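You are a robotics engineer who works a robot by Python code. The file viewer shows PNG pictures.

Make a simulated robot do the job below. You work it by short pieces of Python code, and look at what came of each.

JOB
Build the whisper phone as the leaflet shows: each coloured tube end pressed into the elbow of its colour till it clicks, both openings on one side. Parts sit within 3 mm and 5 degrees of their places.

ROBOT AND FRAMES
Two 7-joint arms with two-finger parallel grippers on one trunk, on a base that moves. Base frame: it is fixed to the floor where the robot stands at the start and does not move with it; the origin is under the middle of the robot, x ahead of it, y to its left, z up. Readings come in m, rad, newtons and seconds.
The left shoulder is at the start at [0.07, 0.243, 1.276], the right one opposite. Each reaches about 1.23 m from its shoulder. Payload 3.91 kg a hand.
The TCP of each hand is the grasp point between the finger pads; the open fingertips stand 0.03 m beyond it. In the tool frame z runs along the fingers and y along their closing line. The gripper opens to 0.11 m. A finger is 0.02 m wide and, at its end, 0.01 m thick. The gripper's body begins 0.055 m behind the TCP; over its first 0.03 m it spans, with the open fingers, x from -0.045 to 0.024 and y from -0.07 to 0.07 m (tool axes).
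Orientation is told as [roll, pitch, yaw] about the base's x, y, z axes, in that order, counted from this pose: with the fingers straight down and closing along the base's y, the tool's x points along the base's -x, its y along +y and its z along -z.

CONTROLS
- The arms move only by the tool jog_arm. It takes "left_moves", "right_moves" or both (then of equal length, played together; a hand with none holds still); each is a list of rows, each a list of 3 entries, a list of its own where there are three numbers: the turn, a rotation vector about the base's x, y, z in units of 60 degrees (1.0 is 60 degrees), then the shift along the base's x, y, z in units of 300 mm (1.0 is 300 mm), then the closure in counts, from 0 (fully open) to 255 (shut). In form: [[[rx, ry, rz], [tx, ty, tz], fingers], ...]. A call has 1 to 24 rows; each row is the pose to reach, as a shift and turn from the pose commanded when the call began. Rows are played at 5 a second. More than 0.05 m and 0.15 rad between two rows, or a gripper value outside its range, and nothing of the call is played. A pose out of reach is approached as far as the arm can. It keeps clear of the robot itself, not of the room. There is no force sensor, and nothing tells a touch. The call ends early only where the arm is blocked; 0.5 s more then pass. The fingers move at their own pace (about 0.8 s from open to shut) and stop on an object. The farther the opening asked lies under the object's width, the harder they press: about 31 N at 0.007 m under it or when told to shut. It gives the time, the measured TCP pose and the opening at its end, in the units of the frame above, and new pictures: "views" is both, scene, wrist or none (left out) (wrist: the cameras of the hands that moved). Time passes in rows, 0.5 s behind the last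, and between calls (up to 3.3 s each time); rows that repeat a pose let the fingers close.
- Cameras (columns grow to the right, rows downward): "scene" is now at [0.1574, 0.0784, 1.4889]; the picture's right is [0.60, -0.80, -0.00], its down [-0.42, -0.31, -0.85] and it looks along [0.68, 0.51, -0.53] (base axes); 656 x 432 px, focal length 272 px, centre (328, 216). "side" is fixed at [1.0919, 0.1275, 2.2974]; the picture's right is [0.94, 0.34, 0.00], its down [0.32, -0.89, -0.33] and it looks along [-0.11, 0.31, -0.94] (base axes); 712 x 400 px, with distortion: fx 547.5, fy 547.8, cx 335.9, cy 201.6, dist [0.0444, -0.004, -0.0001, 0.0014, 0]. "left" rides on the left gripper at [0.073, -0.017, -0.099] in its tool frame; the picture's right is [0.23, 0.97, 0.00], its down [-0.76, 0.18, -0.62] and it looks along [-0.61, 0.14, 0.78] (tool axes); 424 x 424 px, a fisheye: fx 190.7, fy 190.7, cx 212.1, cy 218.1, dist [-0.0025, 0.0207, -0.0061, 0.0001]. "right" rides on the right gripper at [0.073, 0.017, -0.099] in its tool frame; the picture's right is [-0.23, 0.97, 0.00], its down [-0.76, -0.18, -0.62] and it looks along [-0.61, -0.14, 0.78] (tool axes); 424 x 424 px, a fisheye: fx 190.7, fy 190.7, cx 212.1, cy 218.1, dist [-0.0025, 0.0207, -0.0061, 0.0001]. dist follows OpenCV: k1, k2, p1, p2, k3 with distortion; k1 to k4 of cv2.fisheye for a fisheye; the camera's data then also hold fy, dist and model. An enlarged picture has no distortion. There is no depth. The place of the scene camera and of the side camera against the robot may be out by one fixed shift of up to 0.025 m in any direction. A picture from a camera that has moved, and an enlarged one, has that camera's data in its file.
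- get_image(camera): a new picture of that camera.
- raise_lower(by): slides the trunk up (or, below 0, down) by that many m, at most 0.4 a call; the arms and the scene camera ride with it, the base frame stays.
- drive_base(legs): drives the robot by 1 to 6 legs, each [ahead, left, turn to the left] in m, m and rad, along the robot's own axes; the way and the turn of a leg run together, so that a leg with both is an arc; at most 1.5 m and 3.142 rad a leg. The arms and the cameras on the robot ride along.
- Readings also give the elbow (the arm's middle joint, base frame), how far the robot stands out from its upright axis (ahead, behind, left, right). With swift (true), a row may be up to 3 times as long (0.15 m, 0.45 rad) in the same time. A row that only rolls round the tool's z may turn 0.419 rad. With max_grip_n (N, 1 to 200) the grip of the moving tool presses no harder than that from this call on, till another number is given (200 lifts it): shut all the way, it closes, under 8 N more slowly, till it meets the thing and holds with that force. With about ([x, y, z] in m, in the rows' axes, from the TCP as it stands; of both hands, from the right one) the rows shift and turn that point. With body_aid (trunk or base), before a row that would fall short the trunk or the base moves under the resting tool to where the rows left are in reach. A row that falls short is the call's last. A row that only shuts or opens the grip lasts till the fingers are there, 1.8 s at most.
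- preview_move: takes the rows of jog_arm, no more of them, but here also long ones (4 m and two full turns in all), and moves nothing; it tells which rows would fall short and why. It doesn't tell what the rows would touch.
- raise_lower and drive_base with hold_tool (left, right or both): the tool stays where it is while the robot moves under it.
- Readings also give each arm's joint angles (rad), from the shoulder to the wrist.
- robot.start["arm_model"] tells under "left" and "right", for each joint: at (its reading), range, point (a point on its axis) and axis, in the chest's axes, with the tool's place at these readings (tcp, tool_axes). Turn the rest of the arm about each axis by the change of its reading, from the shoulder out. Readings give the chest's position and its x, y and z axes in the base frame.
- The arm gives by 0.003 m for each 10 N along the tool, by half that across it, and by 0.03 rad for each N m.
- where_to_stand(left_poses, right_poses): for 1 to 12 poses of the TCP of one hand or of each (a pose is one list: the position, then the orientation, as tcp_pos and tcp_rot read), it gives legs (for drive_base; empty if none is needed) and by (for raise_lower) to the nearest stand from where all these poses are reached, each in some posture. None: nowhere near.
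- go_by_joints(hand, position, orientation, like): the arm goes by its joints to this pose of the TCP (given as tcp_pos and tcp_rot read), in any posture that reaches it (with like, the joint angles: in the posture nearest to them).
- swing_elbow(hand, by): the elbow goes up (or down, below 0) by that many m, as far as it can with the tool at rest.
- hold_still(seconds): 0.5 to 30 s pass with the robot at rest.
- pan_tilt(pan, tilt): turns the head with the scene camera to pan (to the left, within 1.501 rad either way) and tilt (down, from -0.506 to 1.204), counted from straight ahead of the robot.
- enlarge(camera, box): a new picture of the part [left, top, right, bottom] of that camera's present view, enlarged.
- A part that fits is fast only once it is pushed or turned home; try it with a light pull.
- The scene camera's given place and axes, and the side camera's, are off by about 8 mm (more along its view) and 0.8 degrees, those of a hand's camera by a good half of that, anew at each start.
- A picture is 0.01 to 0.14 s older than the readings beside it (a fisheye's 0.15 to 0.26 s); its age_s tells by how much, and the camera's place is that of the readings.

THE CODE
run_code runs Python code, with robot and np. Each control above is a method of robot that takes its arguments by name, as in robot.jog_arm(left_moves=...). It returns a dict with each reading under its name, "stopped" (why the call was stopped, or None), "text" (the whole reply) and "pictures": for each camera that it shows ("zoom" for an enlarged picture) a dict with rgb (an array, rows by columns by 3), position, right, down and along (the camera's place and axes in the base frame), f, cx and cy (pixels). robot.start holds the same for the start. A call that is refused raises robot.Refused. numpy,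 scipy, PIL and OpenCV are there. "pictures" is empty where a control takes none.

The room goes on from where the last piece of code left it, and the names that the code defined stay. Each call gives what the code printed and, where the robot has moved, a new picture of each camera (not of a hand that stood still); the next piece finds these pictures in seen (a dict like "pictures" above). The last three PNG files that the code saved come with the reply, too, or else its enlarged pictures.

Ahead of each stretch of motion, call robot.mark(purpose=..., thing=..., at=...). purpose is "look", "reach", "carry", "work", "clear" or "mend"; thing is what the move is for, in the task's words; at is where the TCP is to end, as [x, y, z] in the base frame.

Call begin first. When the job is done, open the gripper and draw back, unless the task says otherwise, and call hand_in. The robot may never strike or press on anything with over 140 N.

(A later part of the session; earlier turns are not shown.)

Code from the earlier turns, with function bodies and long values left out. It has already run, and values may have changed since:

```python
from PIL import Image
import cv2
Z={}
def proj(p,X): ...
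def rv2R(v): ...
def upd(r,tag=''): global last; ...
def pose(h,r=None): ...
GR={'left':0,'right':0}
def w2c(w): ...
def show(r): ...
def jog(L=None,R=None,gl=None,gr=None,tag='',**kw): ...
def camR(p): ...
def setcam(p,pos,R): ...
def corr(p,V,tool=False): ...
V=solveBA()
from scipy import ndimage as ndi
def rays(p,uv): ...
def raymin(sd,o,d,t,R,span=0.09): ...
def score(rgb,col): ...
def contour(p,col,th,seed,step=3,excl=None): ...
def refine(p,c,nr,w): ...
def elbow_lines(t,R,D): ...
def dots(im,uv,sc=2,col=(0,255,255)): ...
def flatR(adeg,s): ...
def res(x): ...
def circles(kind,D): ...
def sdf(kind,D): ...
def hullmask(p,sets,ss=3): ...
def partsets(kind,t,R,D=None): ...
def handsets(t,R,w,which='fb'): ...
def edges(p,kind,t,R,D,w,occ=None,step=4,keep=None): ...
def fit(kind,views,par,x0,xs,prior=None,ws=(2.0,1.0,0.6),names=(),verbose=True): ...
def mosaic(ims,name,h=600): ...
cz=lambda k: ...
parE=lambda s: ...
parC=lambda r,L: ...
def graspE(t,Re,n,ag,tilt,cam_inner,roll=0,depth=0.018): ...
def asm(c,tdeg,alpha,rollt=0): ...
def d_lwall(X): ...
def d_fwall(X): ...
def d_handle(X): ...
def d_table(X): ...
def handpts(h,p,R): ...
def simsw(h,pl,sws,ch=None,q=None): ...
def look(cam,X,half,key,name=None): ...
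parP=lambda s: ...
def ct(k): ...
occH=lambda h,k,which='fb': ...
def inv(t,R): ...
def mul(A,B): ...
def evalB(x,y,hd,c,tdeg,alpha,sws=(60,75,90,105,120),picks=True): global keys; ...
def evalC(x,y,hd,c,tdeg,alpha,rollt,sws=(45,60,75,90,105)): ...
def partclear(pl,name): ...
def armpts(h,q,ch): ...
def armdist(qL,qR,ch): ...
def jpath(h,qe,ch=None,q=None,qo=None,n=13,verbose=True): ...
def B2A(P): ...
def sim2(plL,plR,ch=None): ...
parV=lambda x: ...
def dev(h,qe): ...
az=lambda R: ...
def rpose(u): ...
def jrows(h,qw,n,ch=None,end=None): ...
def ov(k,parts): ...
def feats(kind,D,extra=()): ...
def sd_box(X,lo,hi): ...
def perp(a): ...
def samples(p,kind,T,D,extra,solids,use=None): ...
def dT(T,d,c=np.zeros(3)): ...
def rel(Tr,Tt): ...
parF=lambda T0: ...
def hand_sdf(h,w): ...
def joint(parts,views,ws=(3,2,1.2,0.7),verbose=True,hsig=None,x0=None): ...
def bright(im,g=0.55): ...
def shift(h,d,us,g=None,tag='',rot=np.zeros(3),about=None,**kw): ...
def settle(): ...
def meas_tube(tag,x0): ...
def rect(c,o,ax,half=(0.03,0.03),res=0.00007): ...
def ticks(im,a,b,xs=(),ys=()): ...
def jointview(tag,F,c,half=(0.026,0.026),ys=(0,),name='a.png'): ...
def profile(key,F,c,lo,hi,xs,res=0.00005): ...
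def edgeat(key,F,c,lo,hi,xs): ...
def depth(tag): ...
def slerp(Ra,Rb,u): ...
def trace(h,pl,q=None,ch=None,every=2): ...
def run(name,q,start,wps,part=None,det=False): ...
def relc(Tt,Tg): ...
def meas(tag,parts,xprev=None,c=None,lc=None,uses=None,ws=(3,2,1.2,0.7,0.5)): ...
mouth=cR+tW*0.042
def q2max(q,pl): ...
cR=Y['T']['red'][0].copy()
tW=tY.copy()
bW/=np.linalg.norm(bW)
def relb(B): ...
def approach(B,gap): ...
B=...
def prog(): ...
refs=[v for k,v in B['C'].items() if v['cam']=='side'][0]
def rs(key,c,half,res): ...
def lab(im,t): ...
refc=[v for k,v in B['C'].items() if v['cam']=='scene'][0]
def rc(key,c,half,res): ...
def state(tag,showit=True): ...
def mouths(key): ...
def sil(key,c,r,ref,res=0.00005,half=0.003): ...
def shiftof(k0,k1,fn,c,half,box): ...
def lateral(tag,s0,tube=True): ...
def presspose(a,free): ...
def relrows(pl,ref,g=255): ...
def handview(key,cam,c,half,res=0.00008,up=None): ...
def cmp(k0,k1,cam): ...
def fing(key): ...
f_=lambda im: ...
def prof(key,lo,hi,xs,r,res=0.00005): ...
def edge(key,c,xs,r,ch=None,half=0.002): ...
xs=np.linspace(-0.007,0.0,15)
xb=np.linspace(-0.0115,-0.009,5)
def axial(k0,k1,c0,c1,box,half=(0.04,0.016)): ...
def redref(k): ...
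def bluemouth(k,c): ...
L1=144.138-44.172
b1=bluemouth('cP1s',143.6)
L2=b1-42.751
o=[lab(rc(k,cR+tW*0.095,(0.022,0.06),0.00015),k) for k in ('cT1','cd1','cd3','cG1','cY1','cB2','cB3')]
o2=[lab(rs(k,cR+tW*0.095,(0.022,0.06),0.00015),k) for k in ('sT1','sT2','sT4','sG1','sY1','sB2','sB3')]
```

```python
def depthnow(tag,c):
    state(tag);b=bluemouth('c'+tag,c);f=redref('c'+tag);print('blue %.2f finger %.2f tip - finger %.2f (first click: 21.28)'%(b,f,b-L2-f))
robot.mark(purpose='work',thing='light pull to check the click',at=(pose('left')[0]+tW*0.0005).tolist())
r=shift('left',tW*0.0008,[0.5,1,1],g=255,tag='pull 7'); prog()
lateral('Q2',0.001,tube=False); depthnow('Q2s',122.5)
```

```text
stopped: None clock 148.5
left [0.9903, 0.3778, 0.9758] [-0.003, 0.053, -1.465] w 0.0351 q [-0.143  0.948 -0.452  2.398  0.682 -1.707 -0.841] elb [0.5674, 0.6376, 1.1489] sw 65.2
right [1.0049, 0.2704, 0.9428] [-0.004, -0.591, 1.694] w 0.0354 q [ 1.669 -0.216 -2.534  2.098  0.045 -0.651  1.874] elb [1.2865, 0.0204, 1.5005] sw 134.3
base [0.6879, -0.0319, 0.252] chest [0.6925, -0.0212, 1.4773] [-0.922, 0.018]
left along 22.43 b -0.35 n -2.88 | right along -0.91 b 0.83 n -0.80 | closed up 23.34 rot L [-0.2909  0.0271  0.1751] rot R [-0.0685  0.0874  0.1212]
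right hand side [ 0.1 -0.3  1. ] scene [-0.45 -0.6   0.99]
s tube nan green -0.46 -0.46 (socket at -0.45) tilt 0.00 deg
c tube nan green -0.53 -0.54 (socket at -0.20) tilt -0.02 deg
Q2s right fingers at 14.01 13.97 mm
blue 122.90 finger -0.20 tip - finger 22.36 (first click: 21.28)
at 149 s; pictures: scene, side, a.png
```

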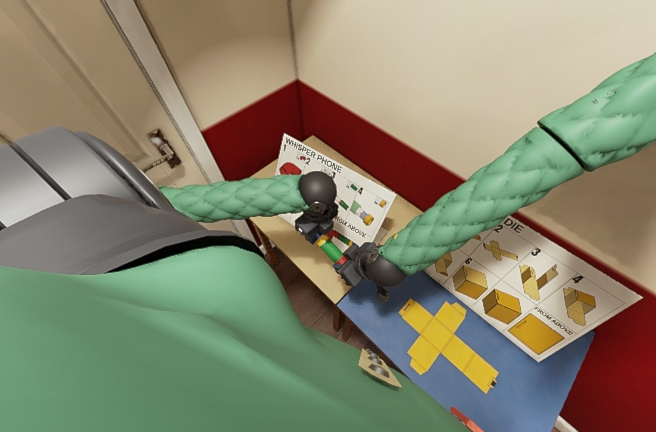

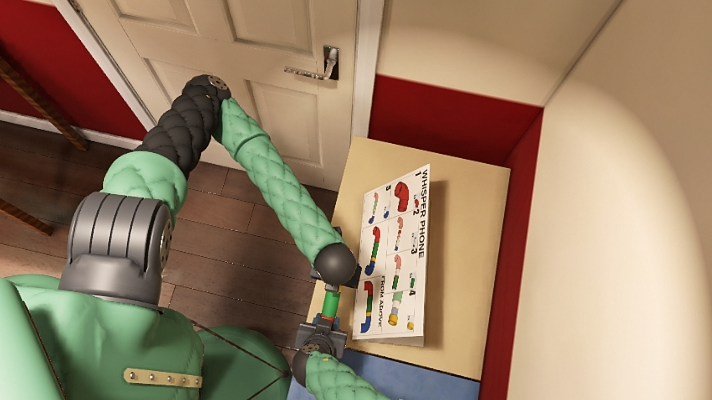

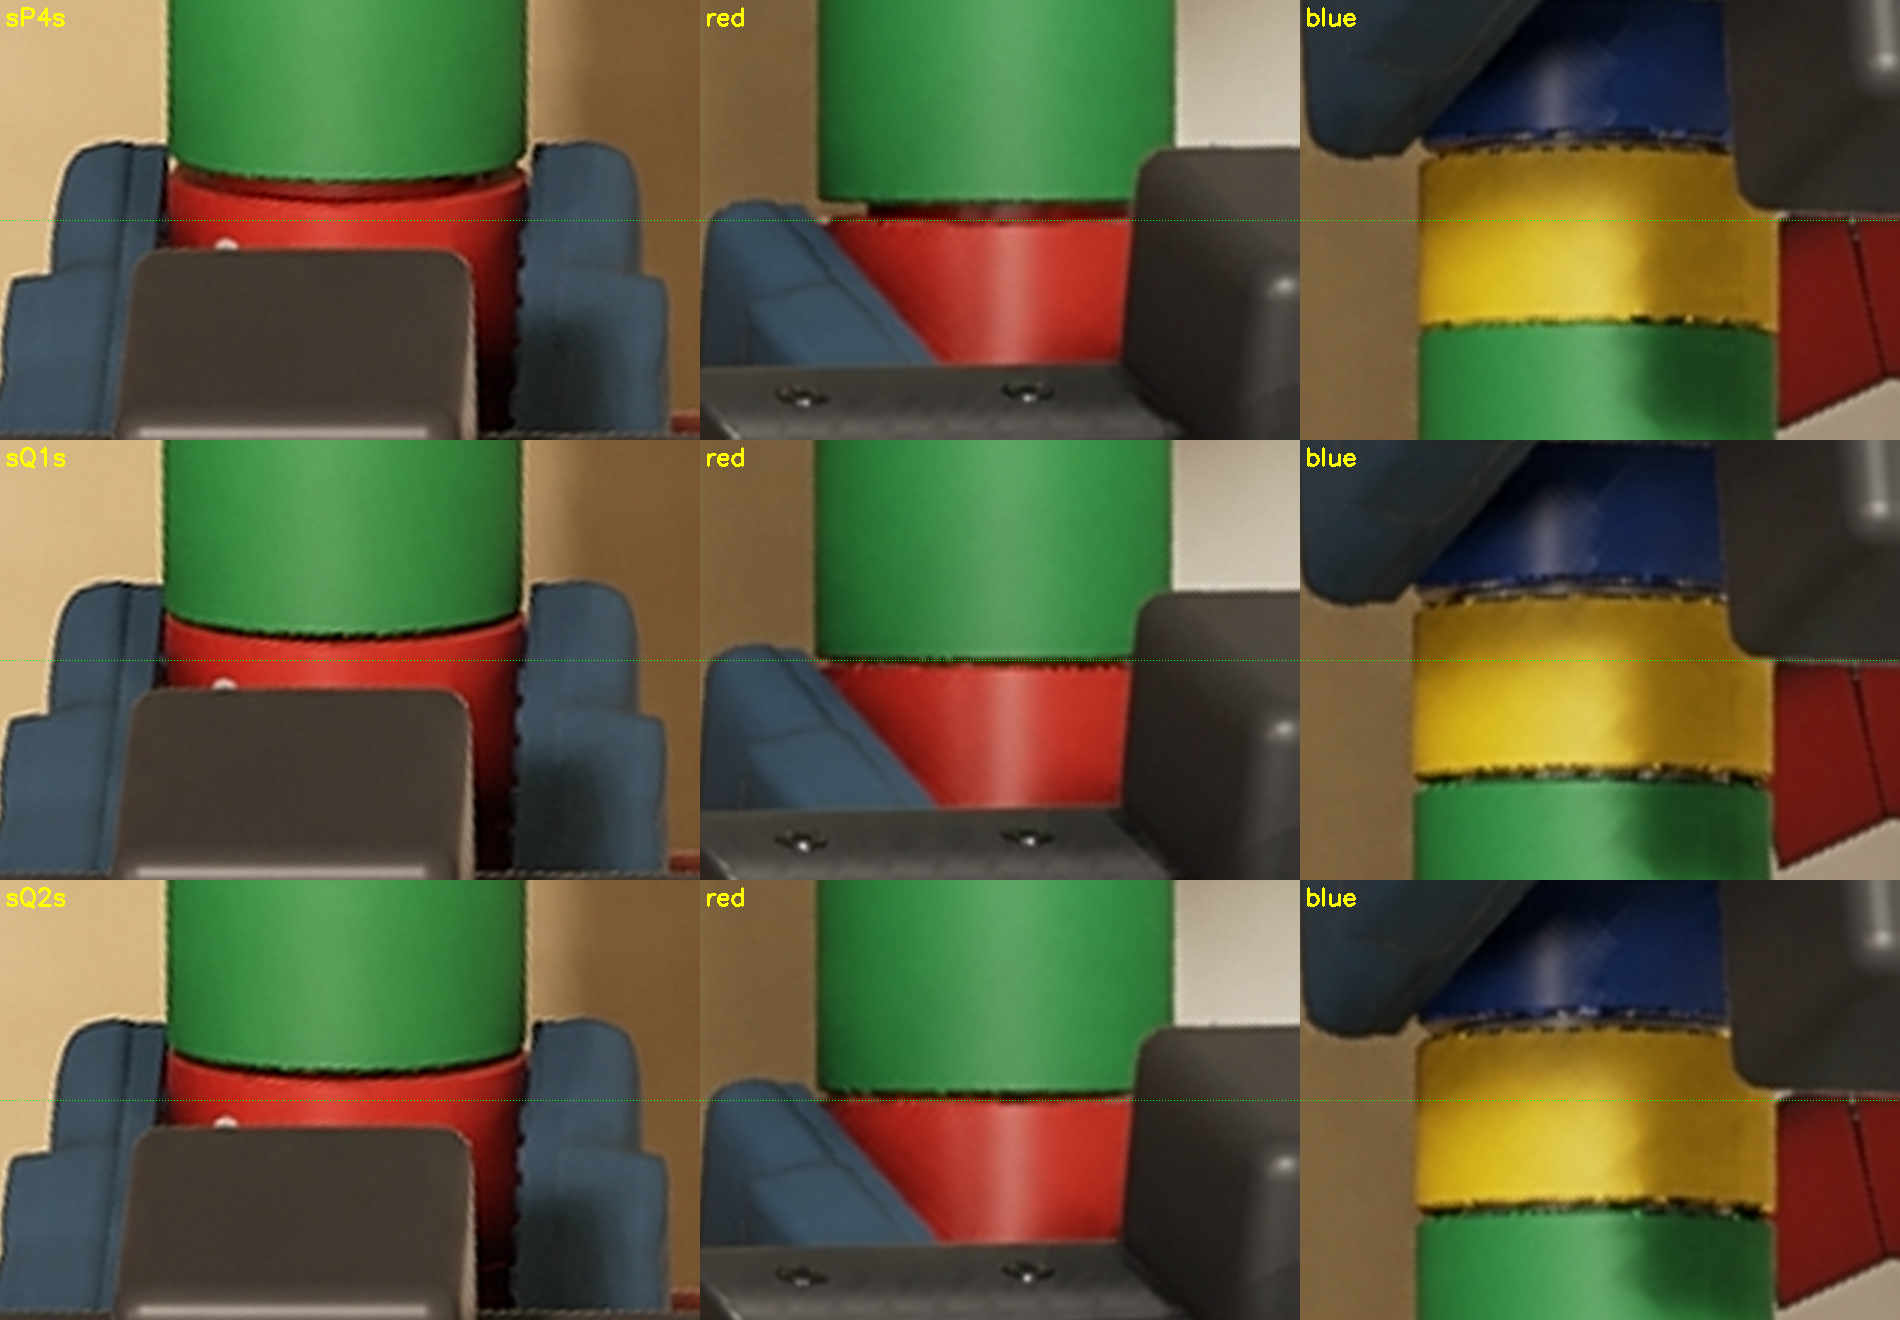

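```python
robot.mark(purpose='work',thing='red tube end into the red elbow, till it clicks',at=(pose('left')[0]-tW*0.0027).tolist())
r=shift('left',-tW*0.0043,[0.6,1,1],g=255,tag='gentle 2'); prog()
lateral('Q3',0.0,tube=False); depthnow('Q3s',120.5)
```

```text
stopped: None clock 149.2
left [0.9933, 0.375, 0.9759] [-0.003, 0.053, -1.465] w 0.0351 q [-0.14   0.942 -0.459  2.398  0.677 -1.712 -0.84 ] elb [0.5732, 0.6358, 1.1487] sw 64.7
right [1.004, 0.2687, 0.9432] [-0.004, -0.59, 1.694] w 0.0354 q [ 1.67  -0.218 -2.536  2.098  0.049 -0.649  1.874] elb [1.2876, 0.0191, 1.4968] sw 134.5
base [0.6879, -0.0319, 0.252] chest [0.6925, -0.0213, 1.4773] [-0.922, 0.018]
left along 25.38 b 2.32 n -1.87 | right along 0.48 b -0.26 n 0.04 | closed up 24.90 rot L [-0.2909  0.0271  0.1751] rot R [-0.1254  0.0804  0.1211]
right hand side [0.1  0.65 1.  ] scene [-0.5   0.5   0.99]
s tube nan green -0.59 -0.57 (socket at -0.45) tilt 0.05 deg
c tube nan green -0.70 -0.68 (socket at -0.25) tilt 0.05 deg
Q3s right fingers at 15.04 15.01 mm
blue 120.13 finger -1.30 tip - finger 20.69 (first click: 21.28)
at 149 s; pictures: scene, side, a.png
```

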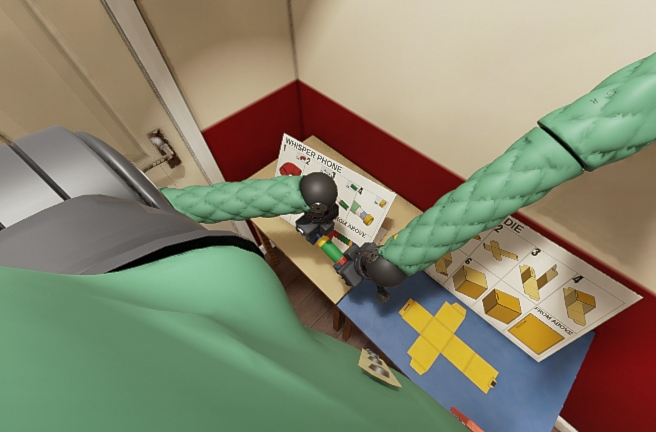

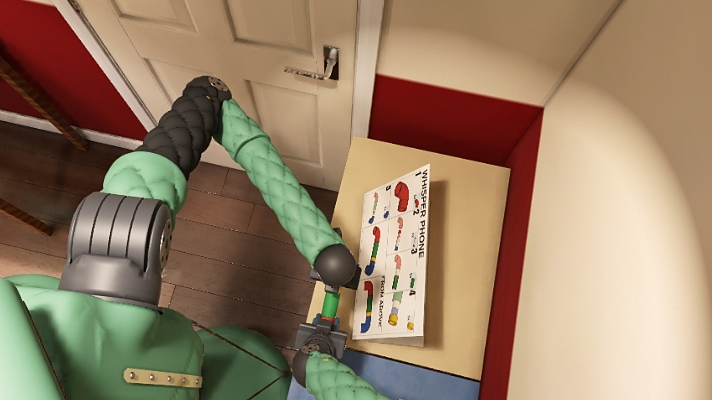

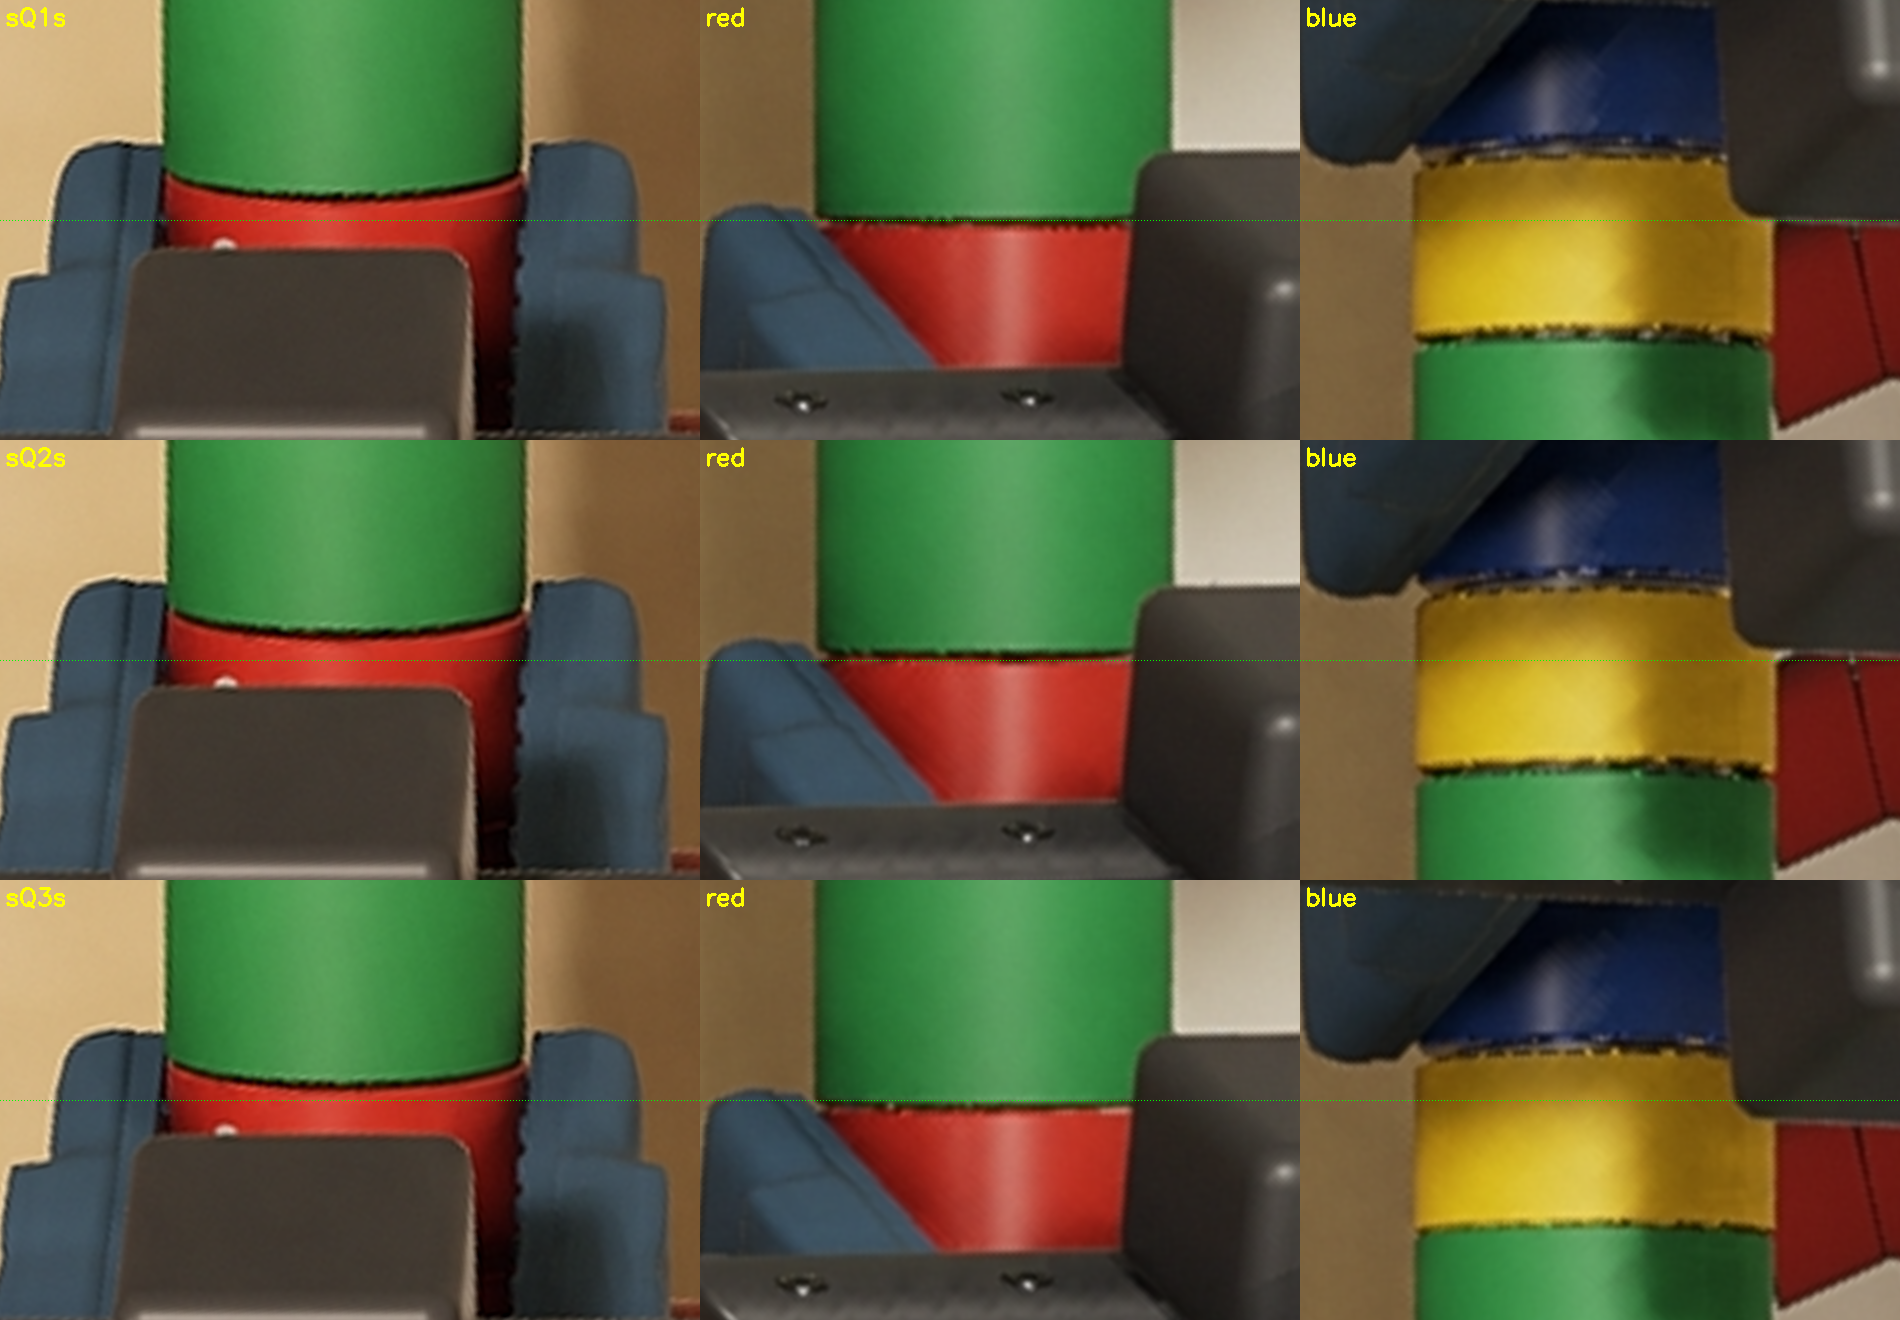

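```python
robot.mark(purpose='work',thing='light pull to check the click',at=(pose('left')[0]+tW*0.0019).tolist())
r=shift('left',tW*0.0035,[0.45,0.78,0.95,1],g=255,tag='pull 8'); prog()
lateral('Q4',0.0,tube=False); depthnow('Q4s',122)
```

```text
stopped: None clock 150.2
left [0.9922, 0.3778, 0.9767] [-0.003, 0.053, -1.465] w 0.0351 q [-0.147  0.942 -0.445  2.398  0.681 -1.714 -0.846] elb [0.5688, 0.6318, 1.1458] sw 64.7
right [1.0043, 0.2696, 0.9428] [-0.005, -0.591, 1.693] w 0.0354 q [ 1.67  -0.216 -2.534  2.1    0.047 -0.651  1.874] elb [1.2851, 0.0199, 1.4997] sw 134.3
base [0.6879, -0.0319, 0.252] chest [0.6923, -0.0213, 1.4767] [-0.922, 0.018]
left along 22.37 b 1.54 n -1.96 | right along -0.22 b 0.14 n -0.59 | closed up 22.59 rot L [-0.2909  0.0271  0.1751] rot R [-0.0627  0.0402  0.0319]
right hand side [ 0.05 -0.3   1.  ] scene [-0.2  -0.75  0.99]
s tube nan green -0.52 -0.51 (socket at -0.50) tilt 0.01 deg
c tube nan green -0.24 -0.23 (socket at 0.05) tilt 0.02 deg
Q4s right fingers at 14.04 14.01 mm
blue 123.00 finger -0.05 tip - finger 22.30 (first click: 21.28)
at 150 s; pictures: scene, side, a.png
```

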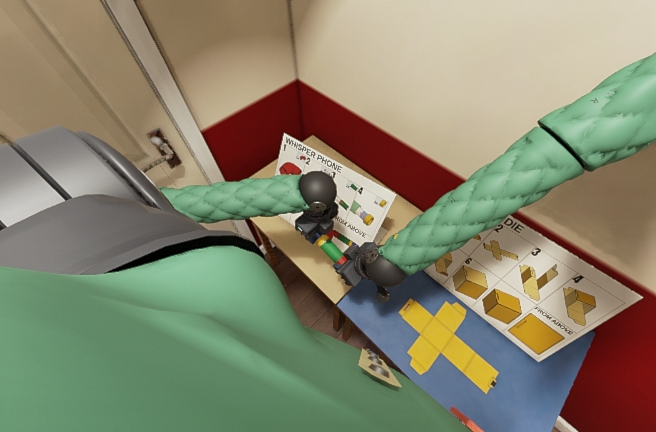

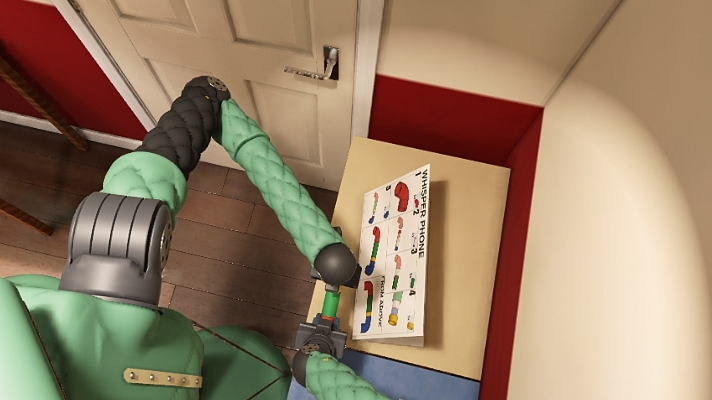

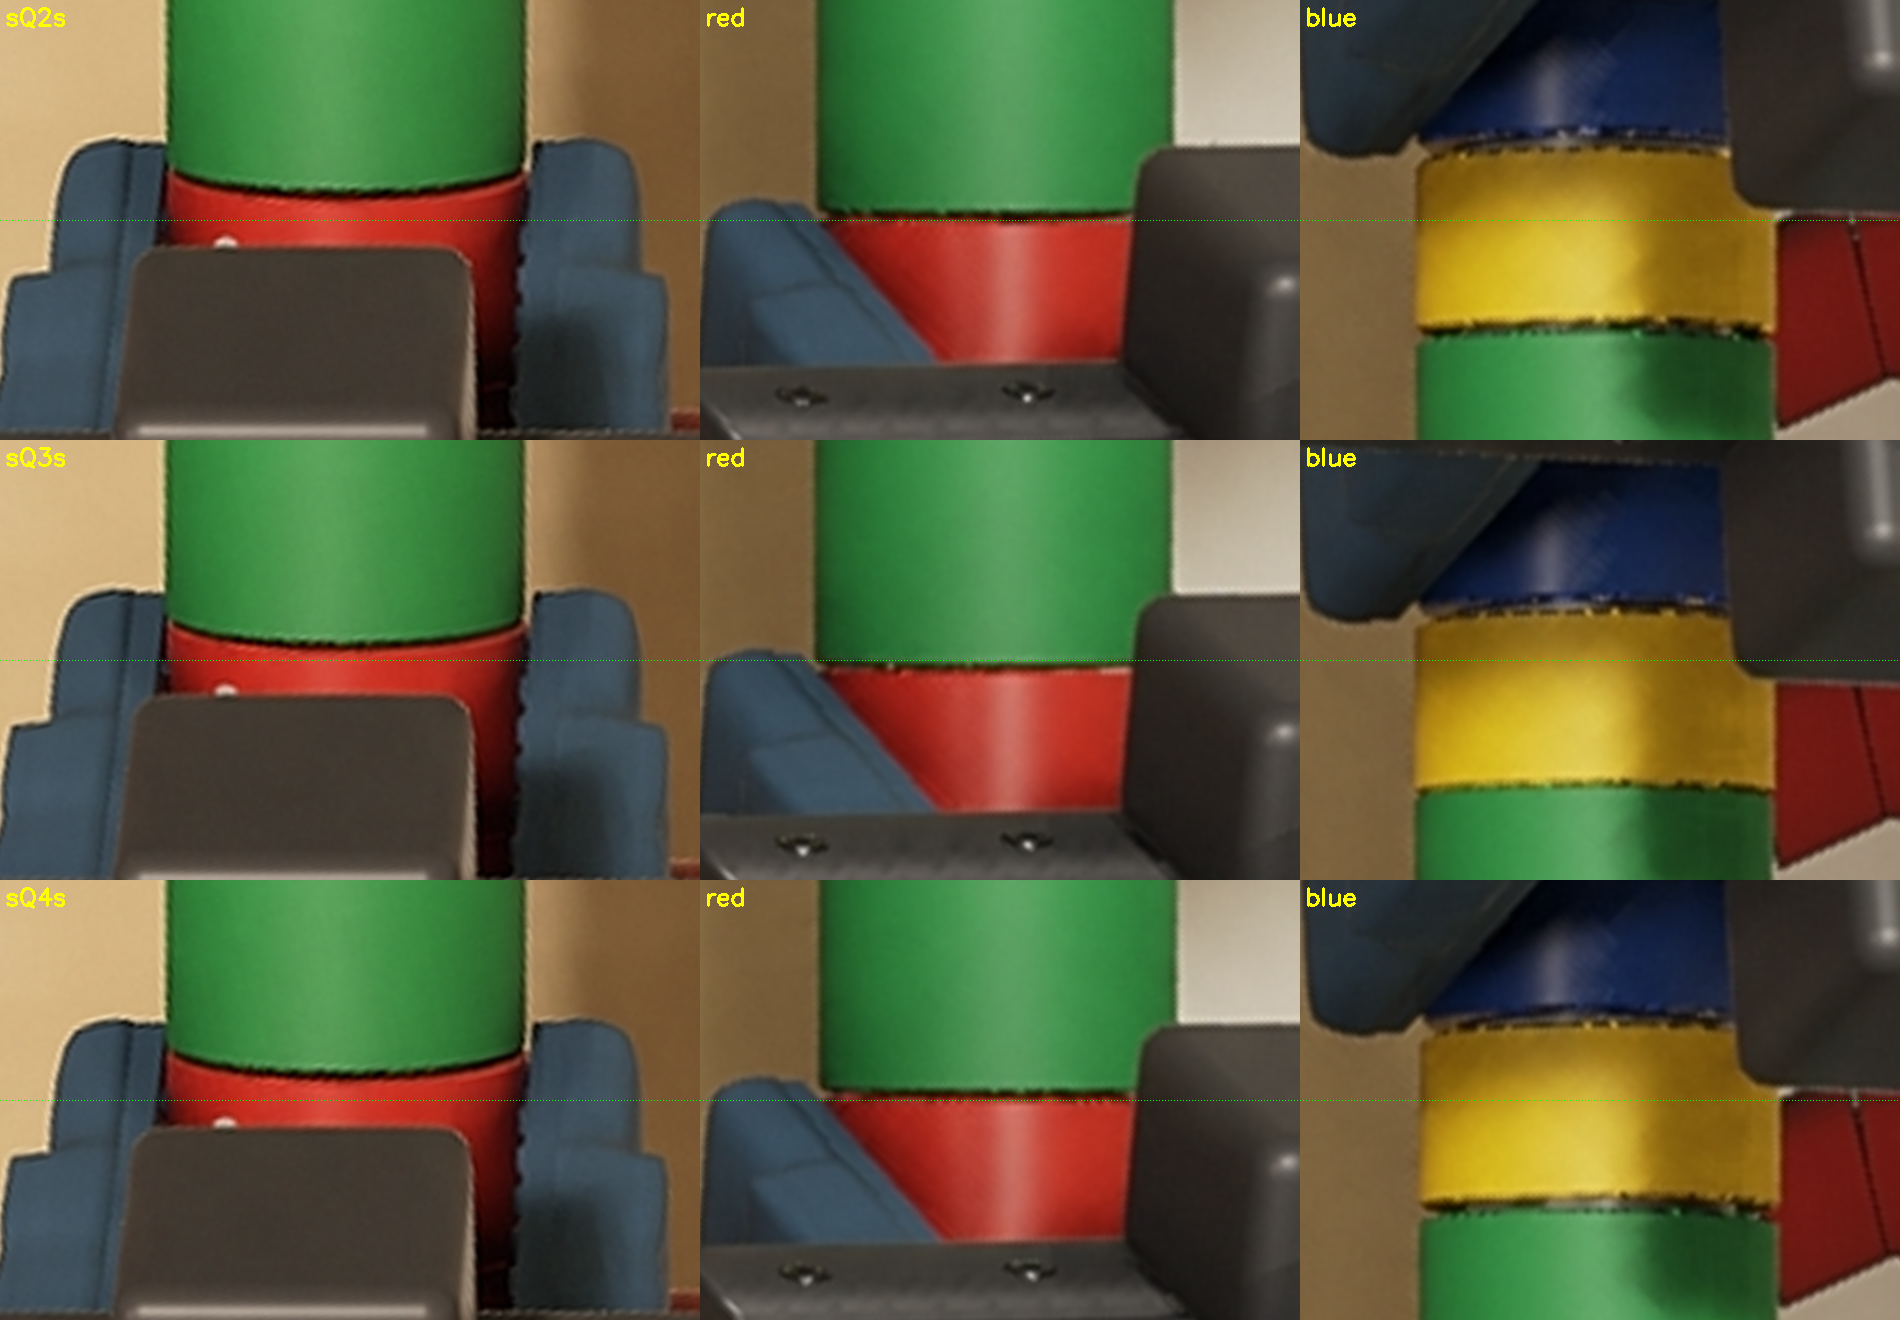

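```python
def camred(key):
    z=Z[key];b=corr(z,V,True);return setcam(b,b['position'],camR(b))
TR=B['In']['red']
def topview(key,s0,s1,res=0.0001):
    cc=camred(key);a=np.arange(-0.02,0.02,res);bb=np.arange(s0,s1,res);A,Bq=np.meshgrid(a,bb)
    X=TR[0]+Bq.reshape(-1,1)*TR[1][:,0]+A.reshape(-1,1)*TR[1][:,1]-np.sqrt(np.clip(0.018**2-A.reshape(-1,1)**2,0,1))*TR[1][:,2]
    uv=proj(cc,X).reshape(*A.shape,2).astype(np.float32);return cv2.remap(Z[key]['rgb'],uv[...,0],uv[...,1],cv2.INTER_CUBIC),a,bb
cp=TR[1].T@(camred('rB2')['position']-TR[0]);print('camera in red frame',cp*1e3)
def faredge(key):
    im,a,bb=topview(key,0.09,0.118);g=im[...,1].astype(float)-im[...,0];o=[]
    for x in (-0.008,-0.004,0,0.004,0.008):
        p=ndi.gaussian_filter1d(g[:,np.abs(a-x)<0.002].mean(1),3);lv=0.5*np.median(p[:40]);i=np.where(p<lv)[0][0];o.append((bb[i-1]+(p[i-1]-lv)/(p[i-1]-p[i])*0.0001)*1e3)
    return np.round(o,2),im
look('right',mouth-tW*0.02+bW*0.012,0.06,'rQ4')
ims=[]
for k in ('rY1','rB1','rB2','rB3','rB4','rB5','rQ4'):
    if k=='rY1': continue
    e,im=faredge(k);print(k,e,e.mean().round(2));ims.append(lab(im,k))
Image.fromarray(np.vstack([np.hstack(ims[:3]),np.hstack(ims[3:])])).save('a.png')
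def greenend(k,c):
    s,p=prof(k,c*1e-3-0.004,c*1e-3+0.004,np.linspace(-0.008,0.006,21),0.018);v=ndi.gaussian_filter1d(p[:,1]-p[:,0],2);lv=0.5*np.median(v[:30]);i=np.where(v<lv)[0][0];return s[i]
for k,c in (('cB1',103),('cB2',103),('cB3',103),('cB4',98.6),('cB5',106),('cQ4s',103)): print(k,'green end - finger %.2f'%(greenend(k,c)-redref(k)))
```

```text
camera in red frame [-69.8453 -18.7085 -84.1292]
rB1 [99.67 99.69 99.46 98.98 98.21] 99.2
rB2 [99.7  99.7  99.4  98.96 98.23] 99.2
rB3 [100.93 100.38  99.93  98.98  97.33] 99.51
rB4 [102.21 102.36 101.19 100.49 100.78] 101.41
rB5 [103.7  103.34 101.87 100.56  99.55] 101.8
rQ4 [98.74 98.68 98.03 97.09 95.98] 97.7
cB1 green end - finger 102.45
cB2 green end - finger 102.45
cB3 green end - finger 102.35
cB4 green end - finger 102.60
cB5 green end - finger 105.40
cQ4s green end - finger 103.05
at 150 s; pictures: a.png
```

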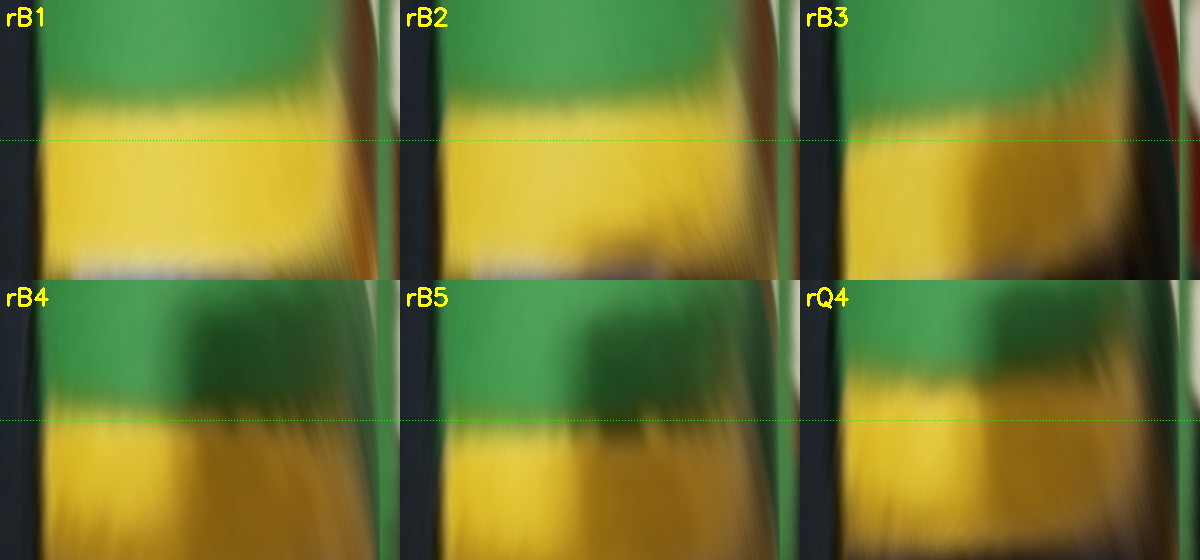

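```python
pL_,RL_=pose('left');cS=cR+tW*0.031
def pp(a,ang):
    Rq=rv2R(bW*np.radians(ang));return cS+Rq@(pL_-cS)-tW*a*1e-3,Rq@RL_
pl=[pp(-2.0,0.2),pp(-0.5,0.3),pp(2.4,0.3),pp(5.3,0.15),pp(5.3,0.15)]
robot.mark(purpose='work',thing='red tube end into the red elbow, till it clicks',at=(pL_-tW*0.0033).tolist())
r=jog(L=pl,gl=255,tag='gentle 3'); prog(); CMD5=pl[-1]
lateral('Q5',0.0,tube=False); depthnow('Q5s',119.5)
look('right',mouth-tW*0.02+bW*0.012,0.06,'rQ5');print(faredge('rQ5')[0],greenend('cQ5s',101)-redref('cQ5s'))
```

```text
stopped: None clock 151.4
left [0.9929, 0.3731, 0.9751] [0.002, 0.065, -1.466] w 0.0351 q [-0.14   0.934 -0.459  2.402  0.661 -1.724 -0.84 ] elb [0.572, 0.6309, 1.1401] sw 64.0
right [1.0052, 0.2662, 0.9416] [-0.004, -0.586, 1.691] w 0.0354 q [ 1.672 -0.218 -2.538  2.1    0.051 -0.649  1.874] elb [1.2857, 0.0206, 1.4982] sw 134.7
base [0.6879, -0.0319, 0.252] chest [0.6925, -0.0213, 1.4767] [-0.922, 0.018]
left along 27.37 b 1.71 n -2.10 | right along 3.46 b 0.65 n -0.72 | closed up 23.92 rot L [ 0.4226 -0.186   0.1005] rot R [-0.3528  0.053  -0.0509]
right hand side [0.2 1.8 1. ] scene [-0.35  1.6   1.  ]
s tube nan green -0.31 -0.32 (socket at -0.35) tilt -0.03 deg
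c tube nan green -0.31 -0.24 (socket at -0.10) tilt 0.14 deg
Q5s right fingers at 16.21 16.20 mm
blue 118.85 finger -2.45 tip - finger 20.55 (first click: 21.28)
[100.01  99.95  99.19  98.5   98.03] 102.74999999999963
at 151 s; pictures: scene, left, side, a.png
```

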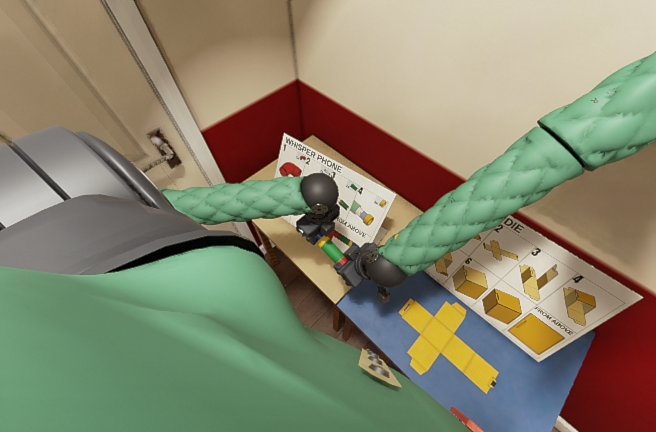

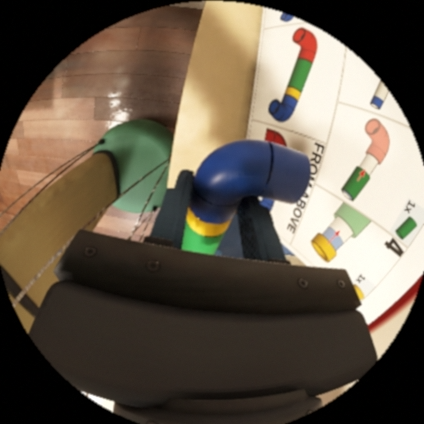

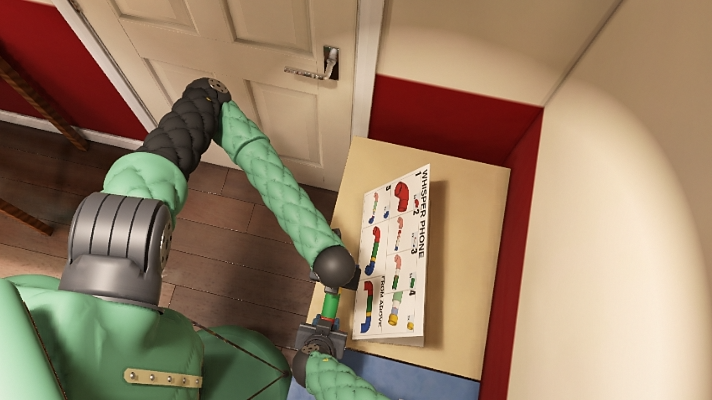

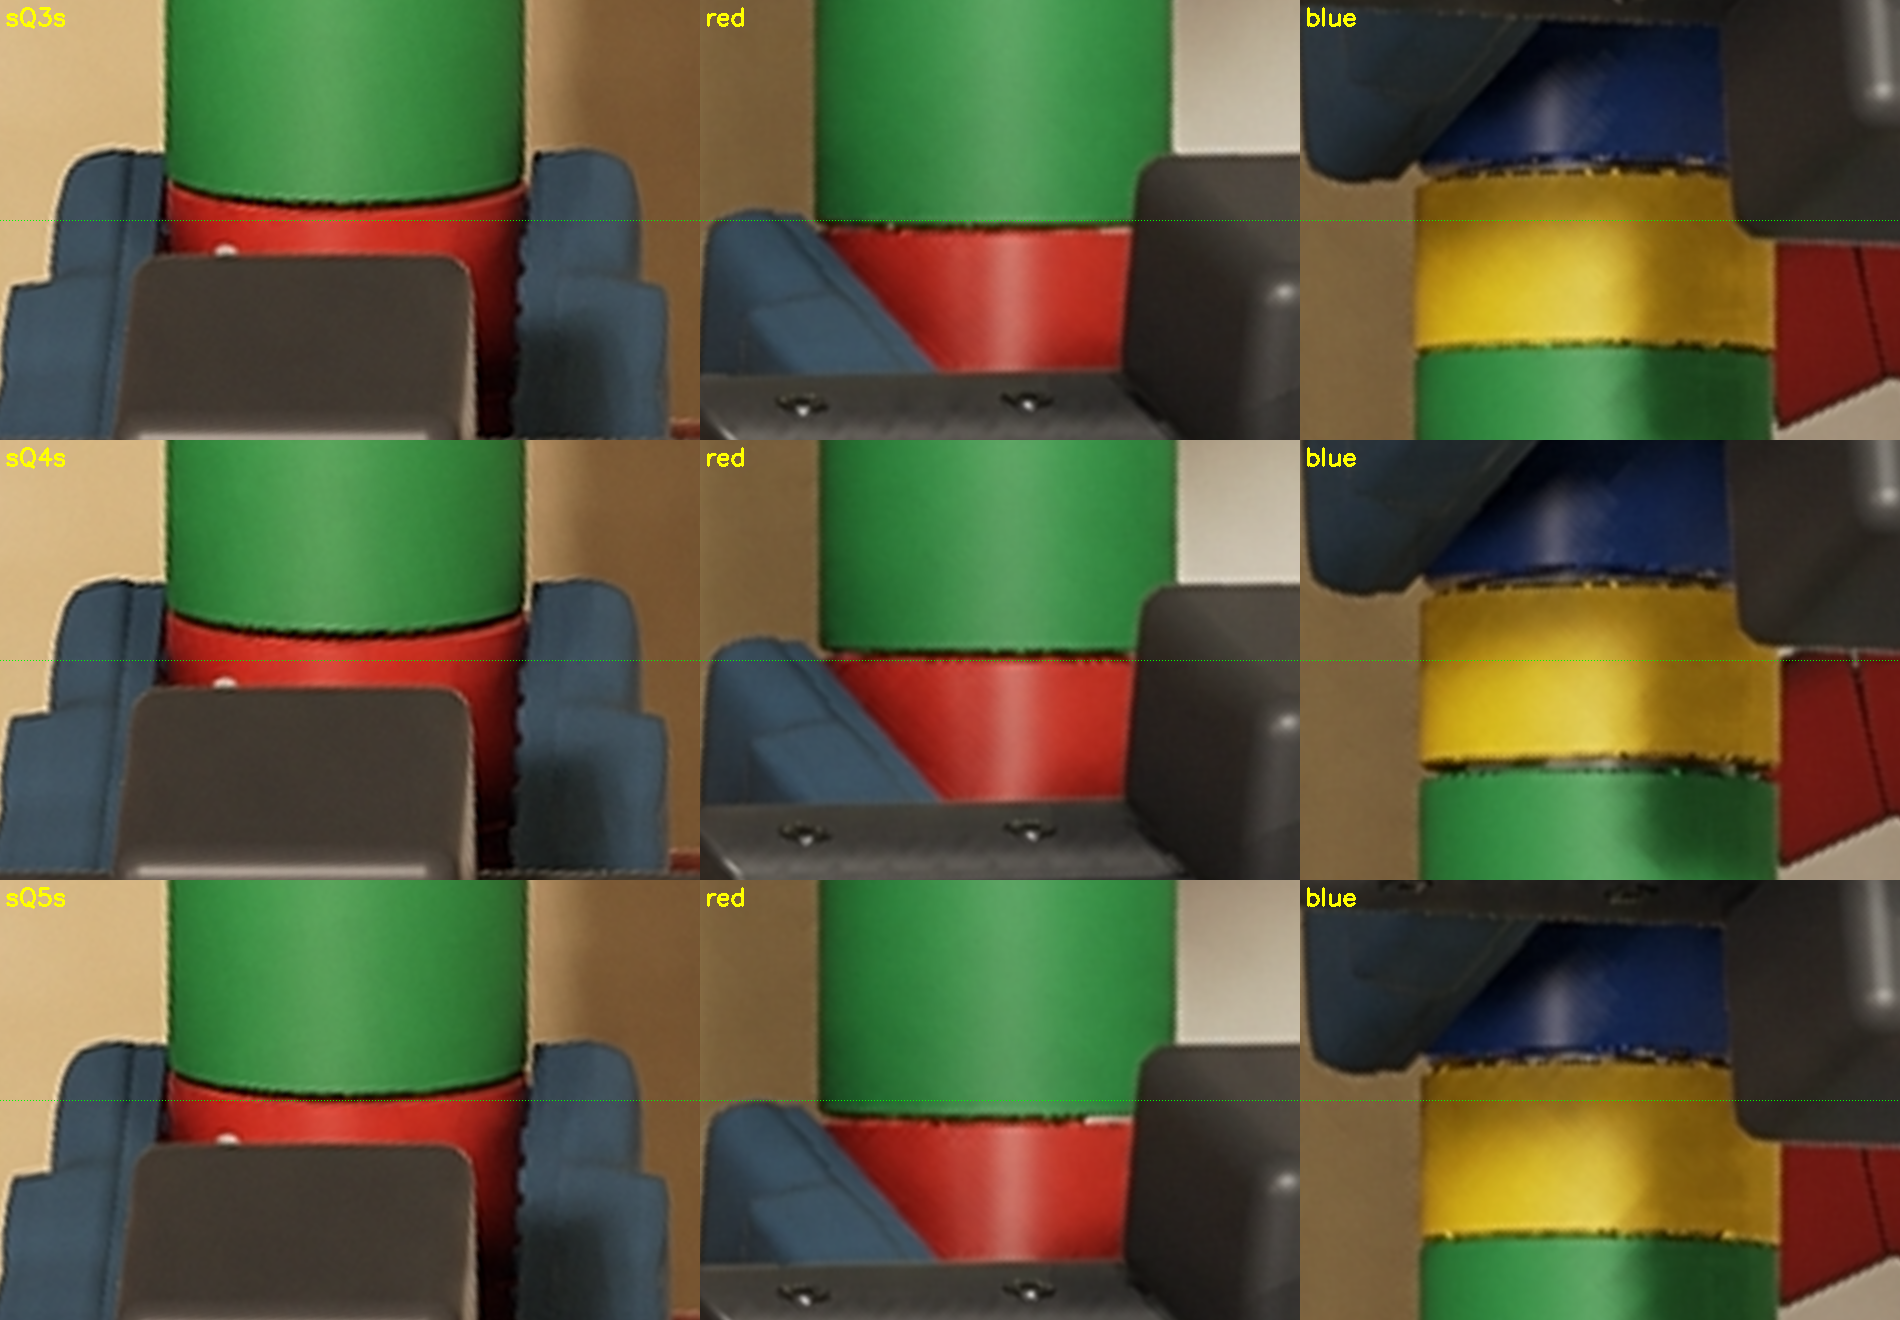

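```python
pl=[pp(3.7,0.2),pp(2.3,0.25),pp(2.1,0.25),pp(2.1,0.25),pp(2.1,0.25)]
rw=relrows(pl,CMD5);go=int(round(w2c(0.048)))
for i in (2,3,4): rw[i][2]=go
robot.mark(purpose='clear',thing='blue elbow, let go',at=(pose('left')[0]+tW*0.0016).tolist())
r=robot.jog_arm(left_moves=rw); GR['left']=go; upd(r,'let go blue'); show(r); settle(); prog()
lateral('Q6',0.0,tube=False); depthnow('Q6s',121)
look('right',mouth-tW*0.02+bW*0.012,0.06,'rQ6');print(faredge('rQ6')[0],greenend('cQ6s',103)-redref('cQ6s'))
look('left',cR+tW*0.135+bW*0.01,0.06,'lQ6');mosaic([Z['lQ6']['rgb'],Z['rQ6']['rgb']],'b.png',700)
```

```text
stopped: None clock 152.6
left [0.9938, 0.3752, 0.9763] [0.001, 0.06, -1.466] w 0.0481 q [-0.141  0.939 -0.457  2.402  0.667 -1.721 -0.84 ] elb [0.5707, 0.6315, 1.1454] sw 64.4
right [1.0049, 0.2698, 0.9421] [-0.006, -0.589, 1.693] w 0.0354 q [ 1.67  -0.218 -2.534  2.098  0.049 -0.649  1.874] elb [1.2857, 0.0206, 1.4982] sw 134.4
base [0.6879, -0.0319, 0.252] chest [0.6925, -0.0213, 1.4767] [-0.922, 0.018]
left along 25.09 b 2.84 n -1.44 | right along -0.14 b 0.76 n -1.30 | closed up 25.23 rot L [ 0.1316 -0.1589 -0.0101] rot R [-0.1706 -0.021  -0.    ]
right hand side [ 0.1 -0.3  1. ] scene [-0.4  -0.7   0.99]
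s tube nan green -0.38 -0.31 (socket at -0.45) tilt 0.14 deg
c tube nan green -0.66 -0.97 (socket at -0.15) tilt -0.64 deg
Q6s right fingers at 14.04 14.01 mm
blue 122.38 finger 0.00 tip - finger 21.64 (first click: 21.28)
[93.83 93.59 92.88 92.28 91.47] 103.4999999999995
at 153 s; pictures: scene, left, side, a.png, b.png
```

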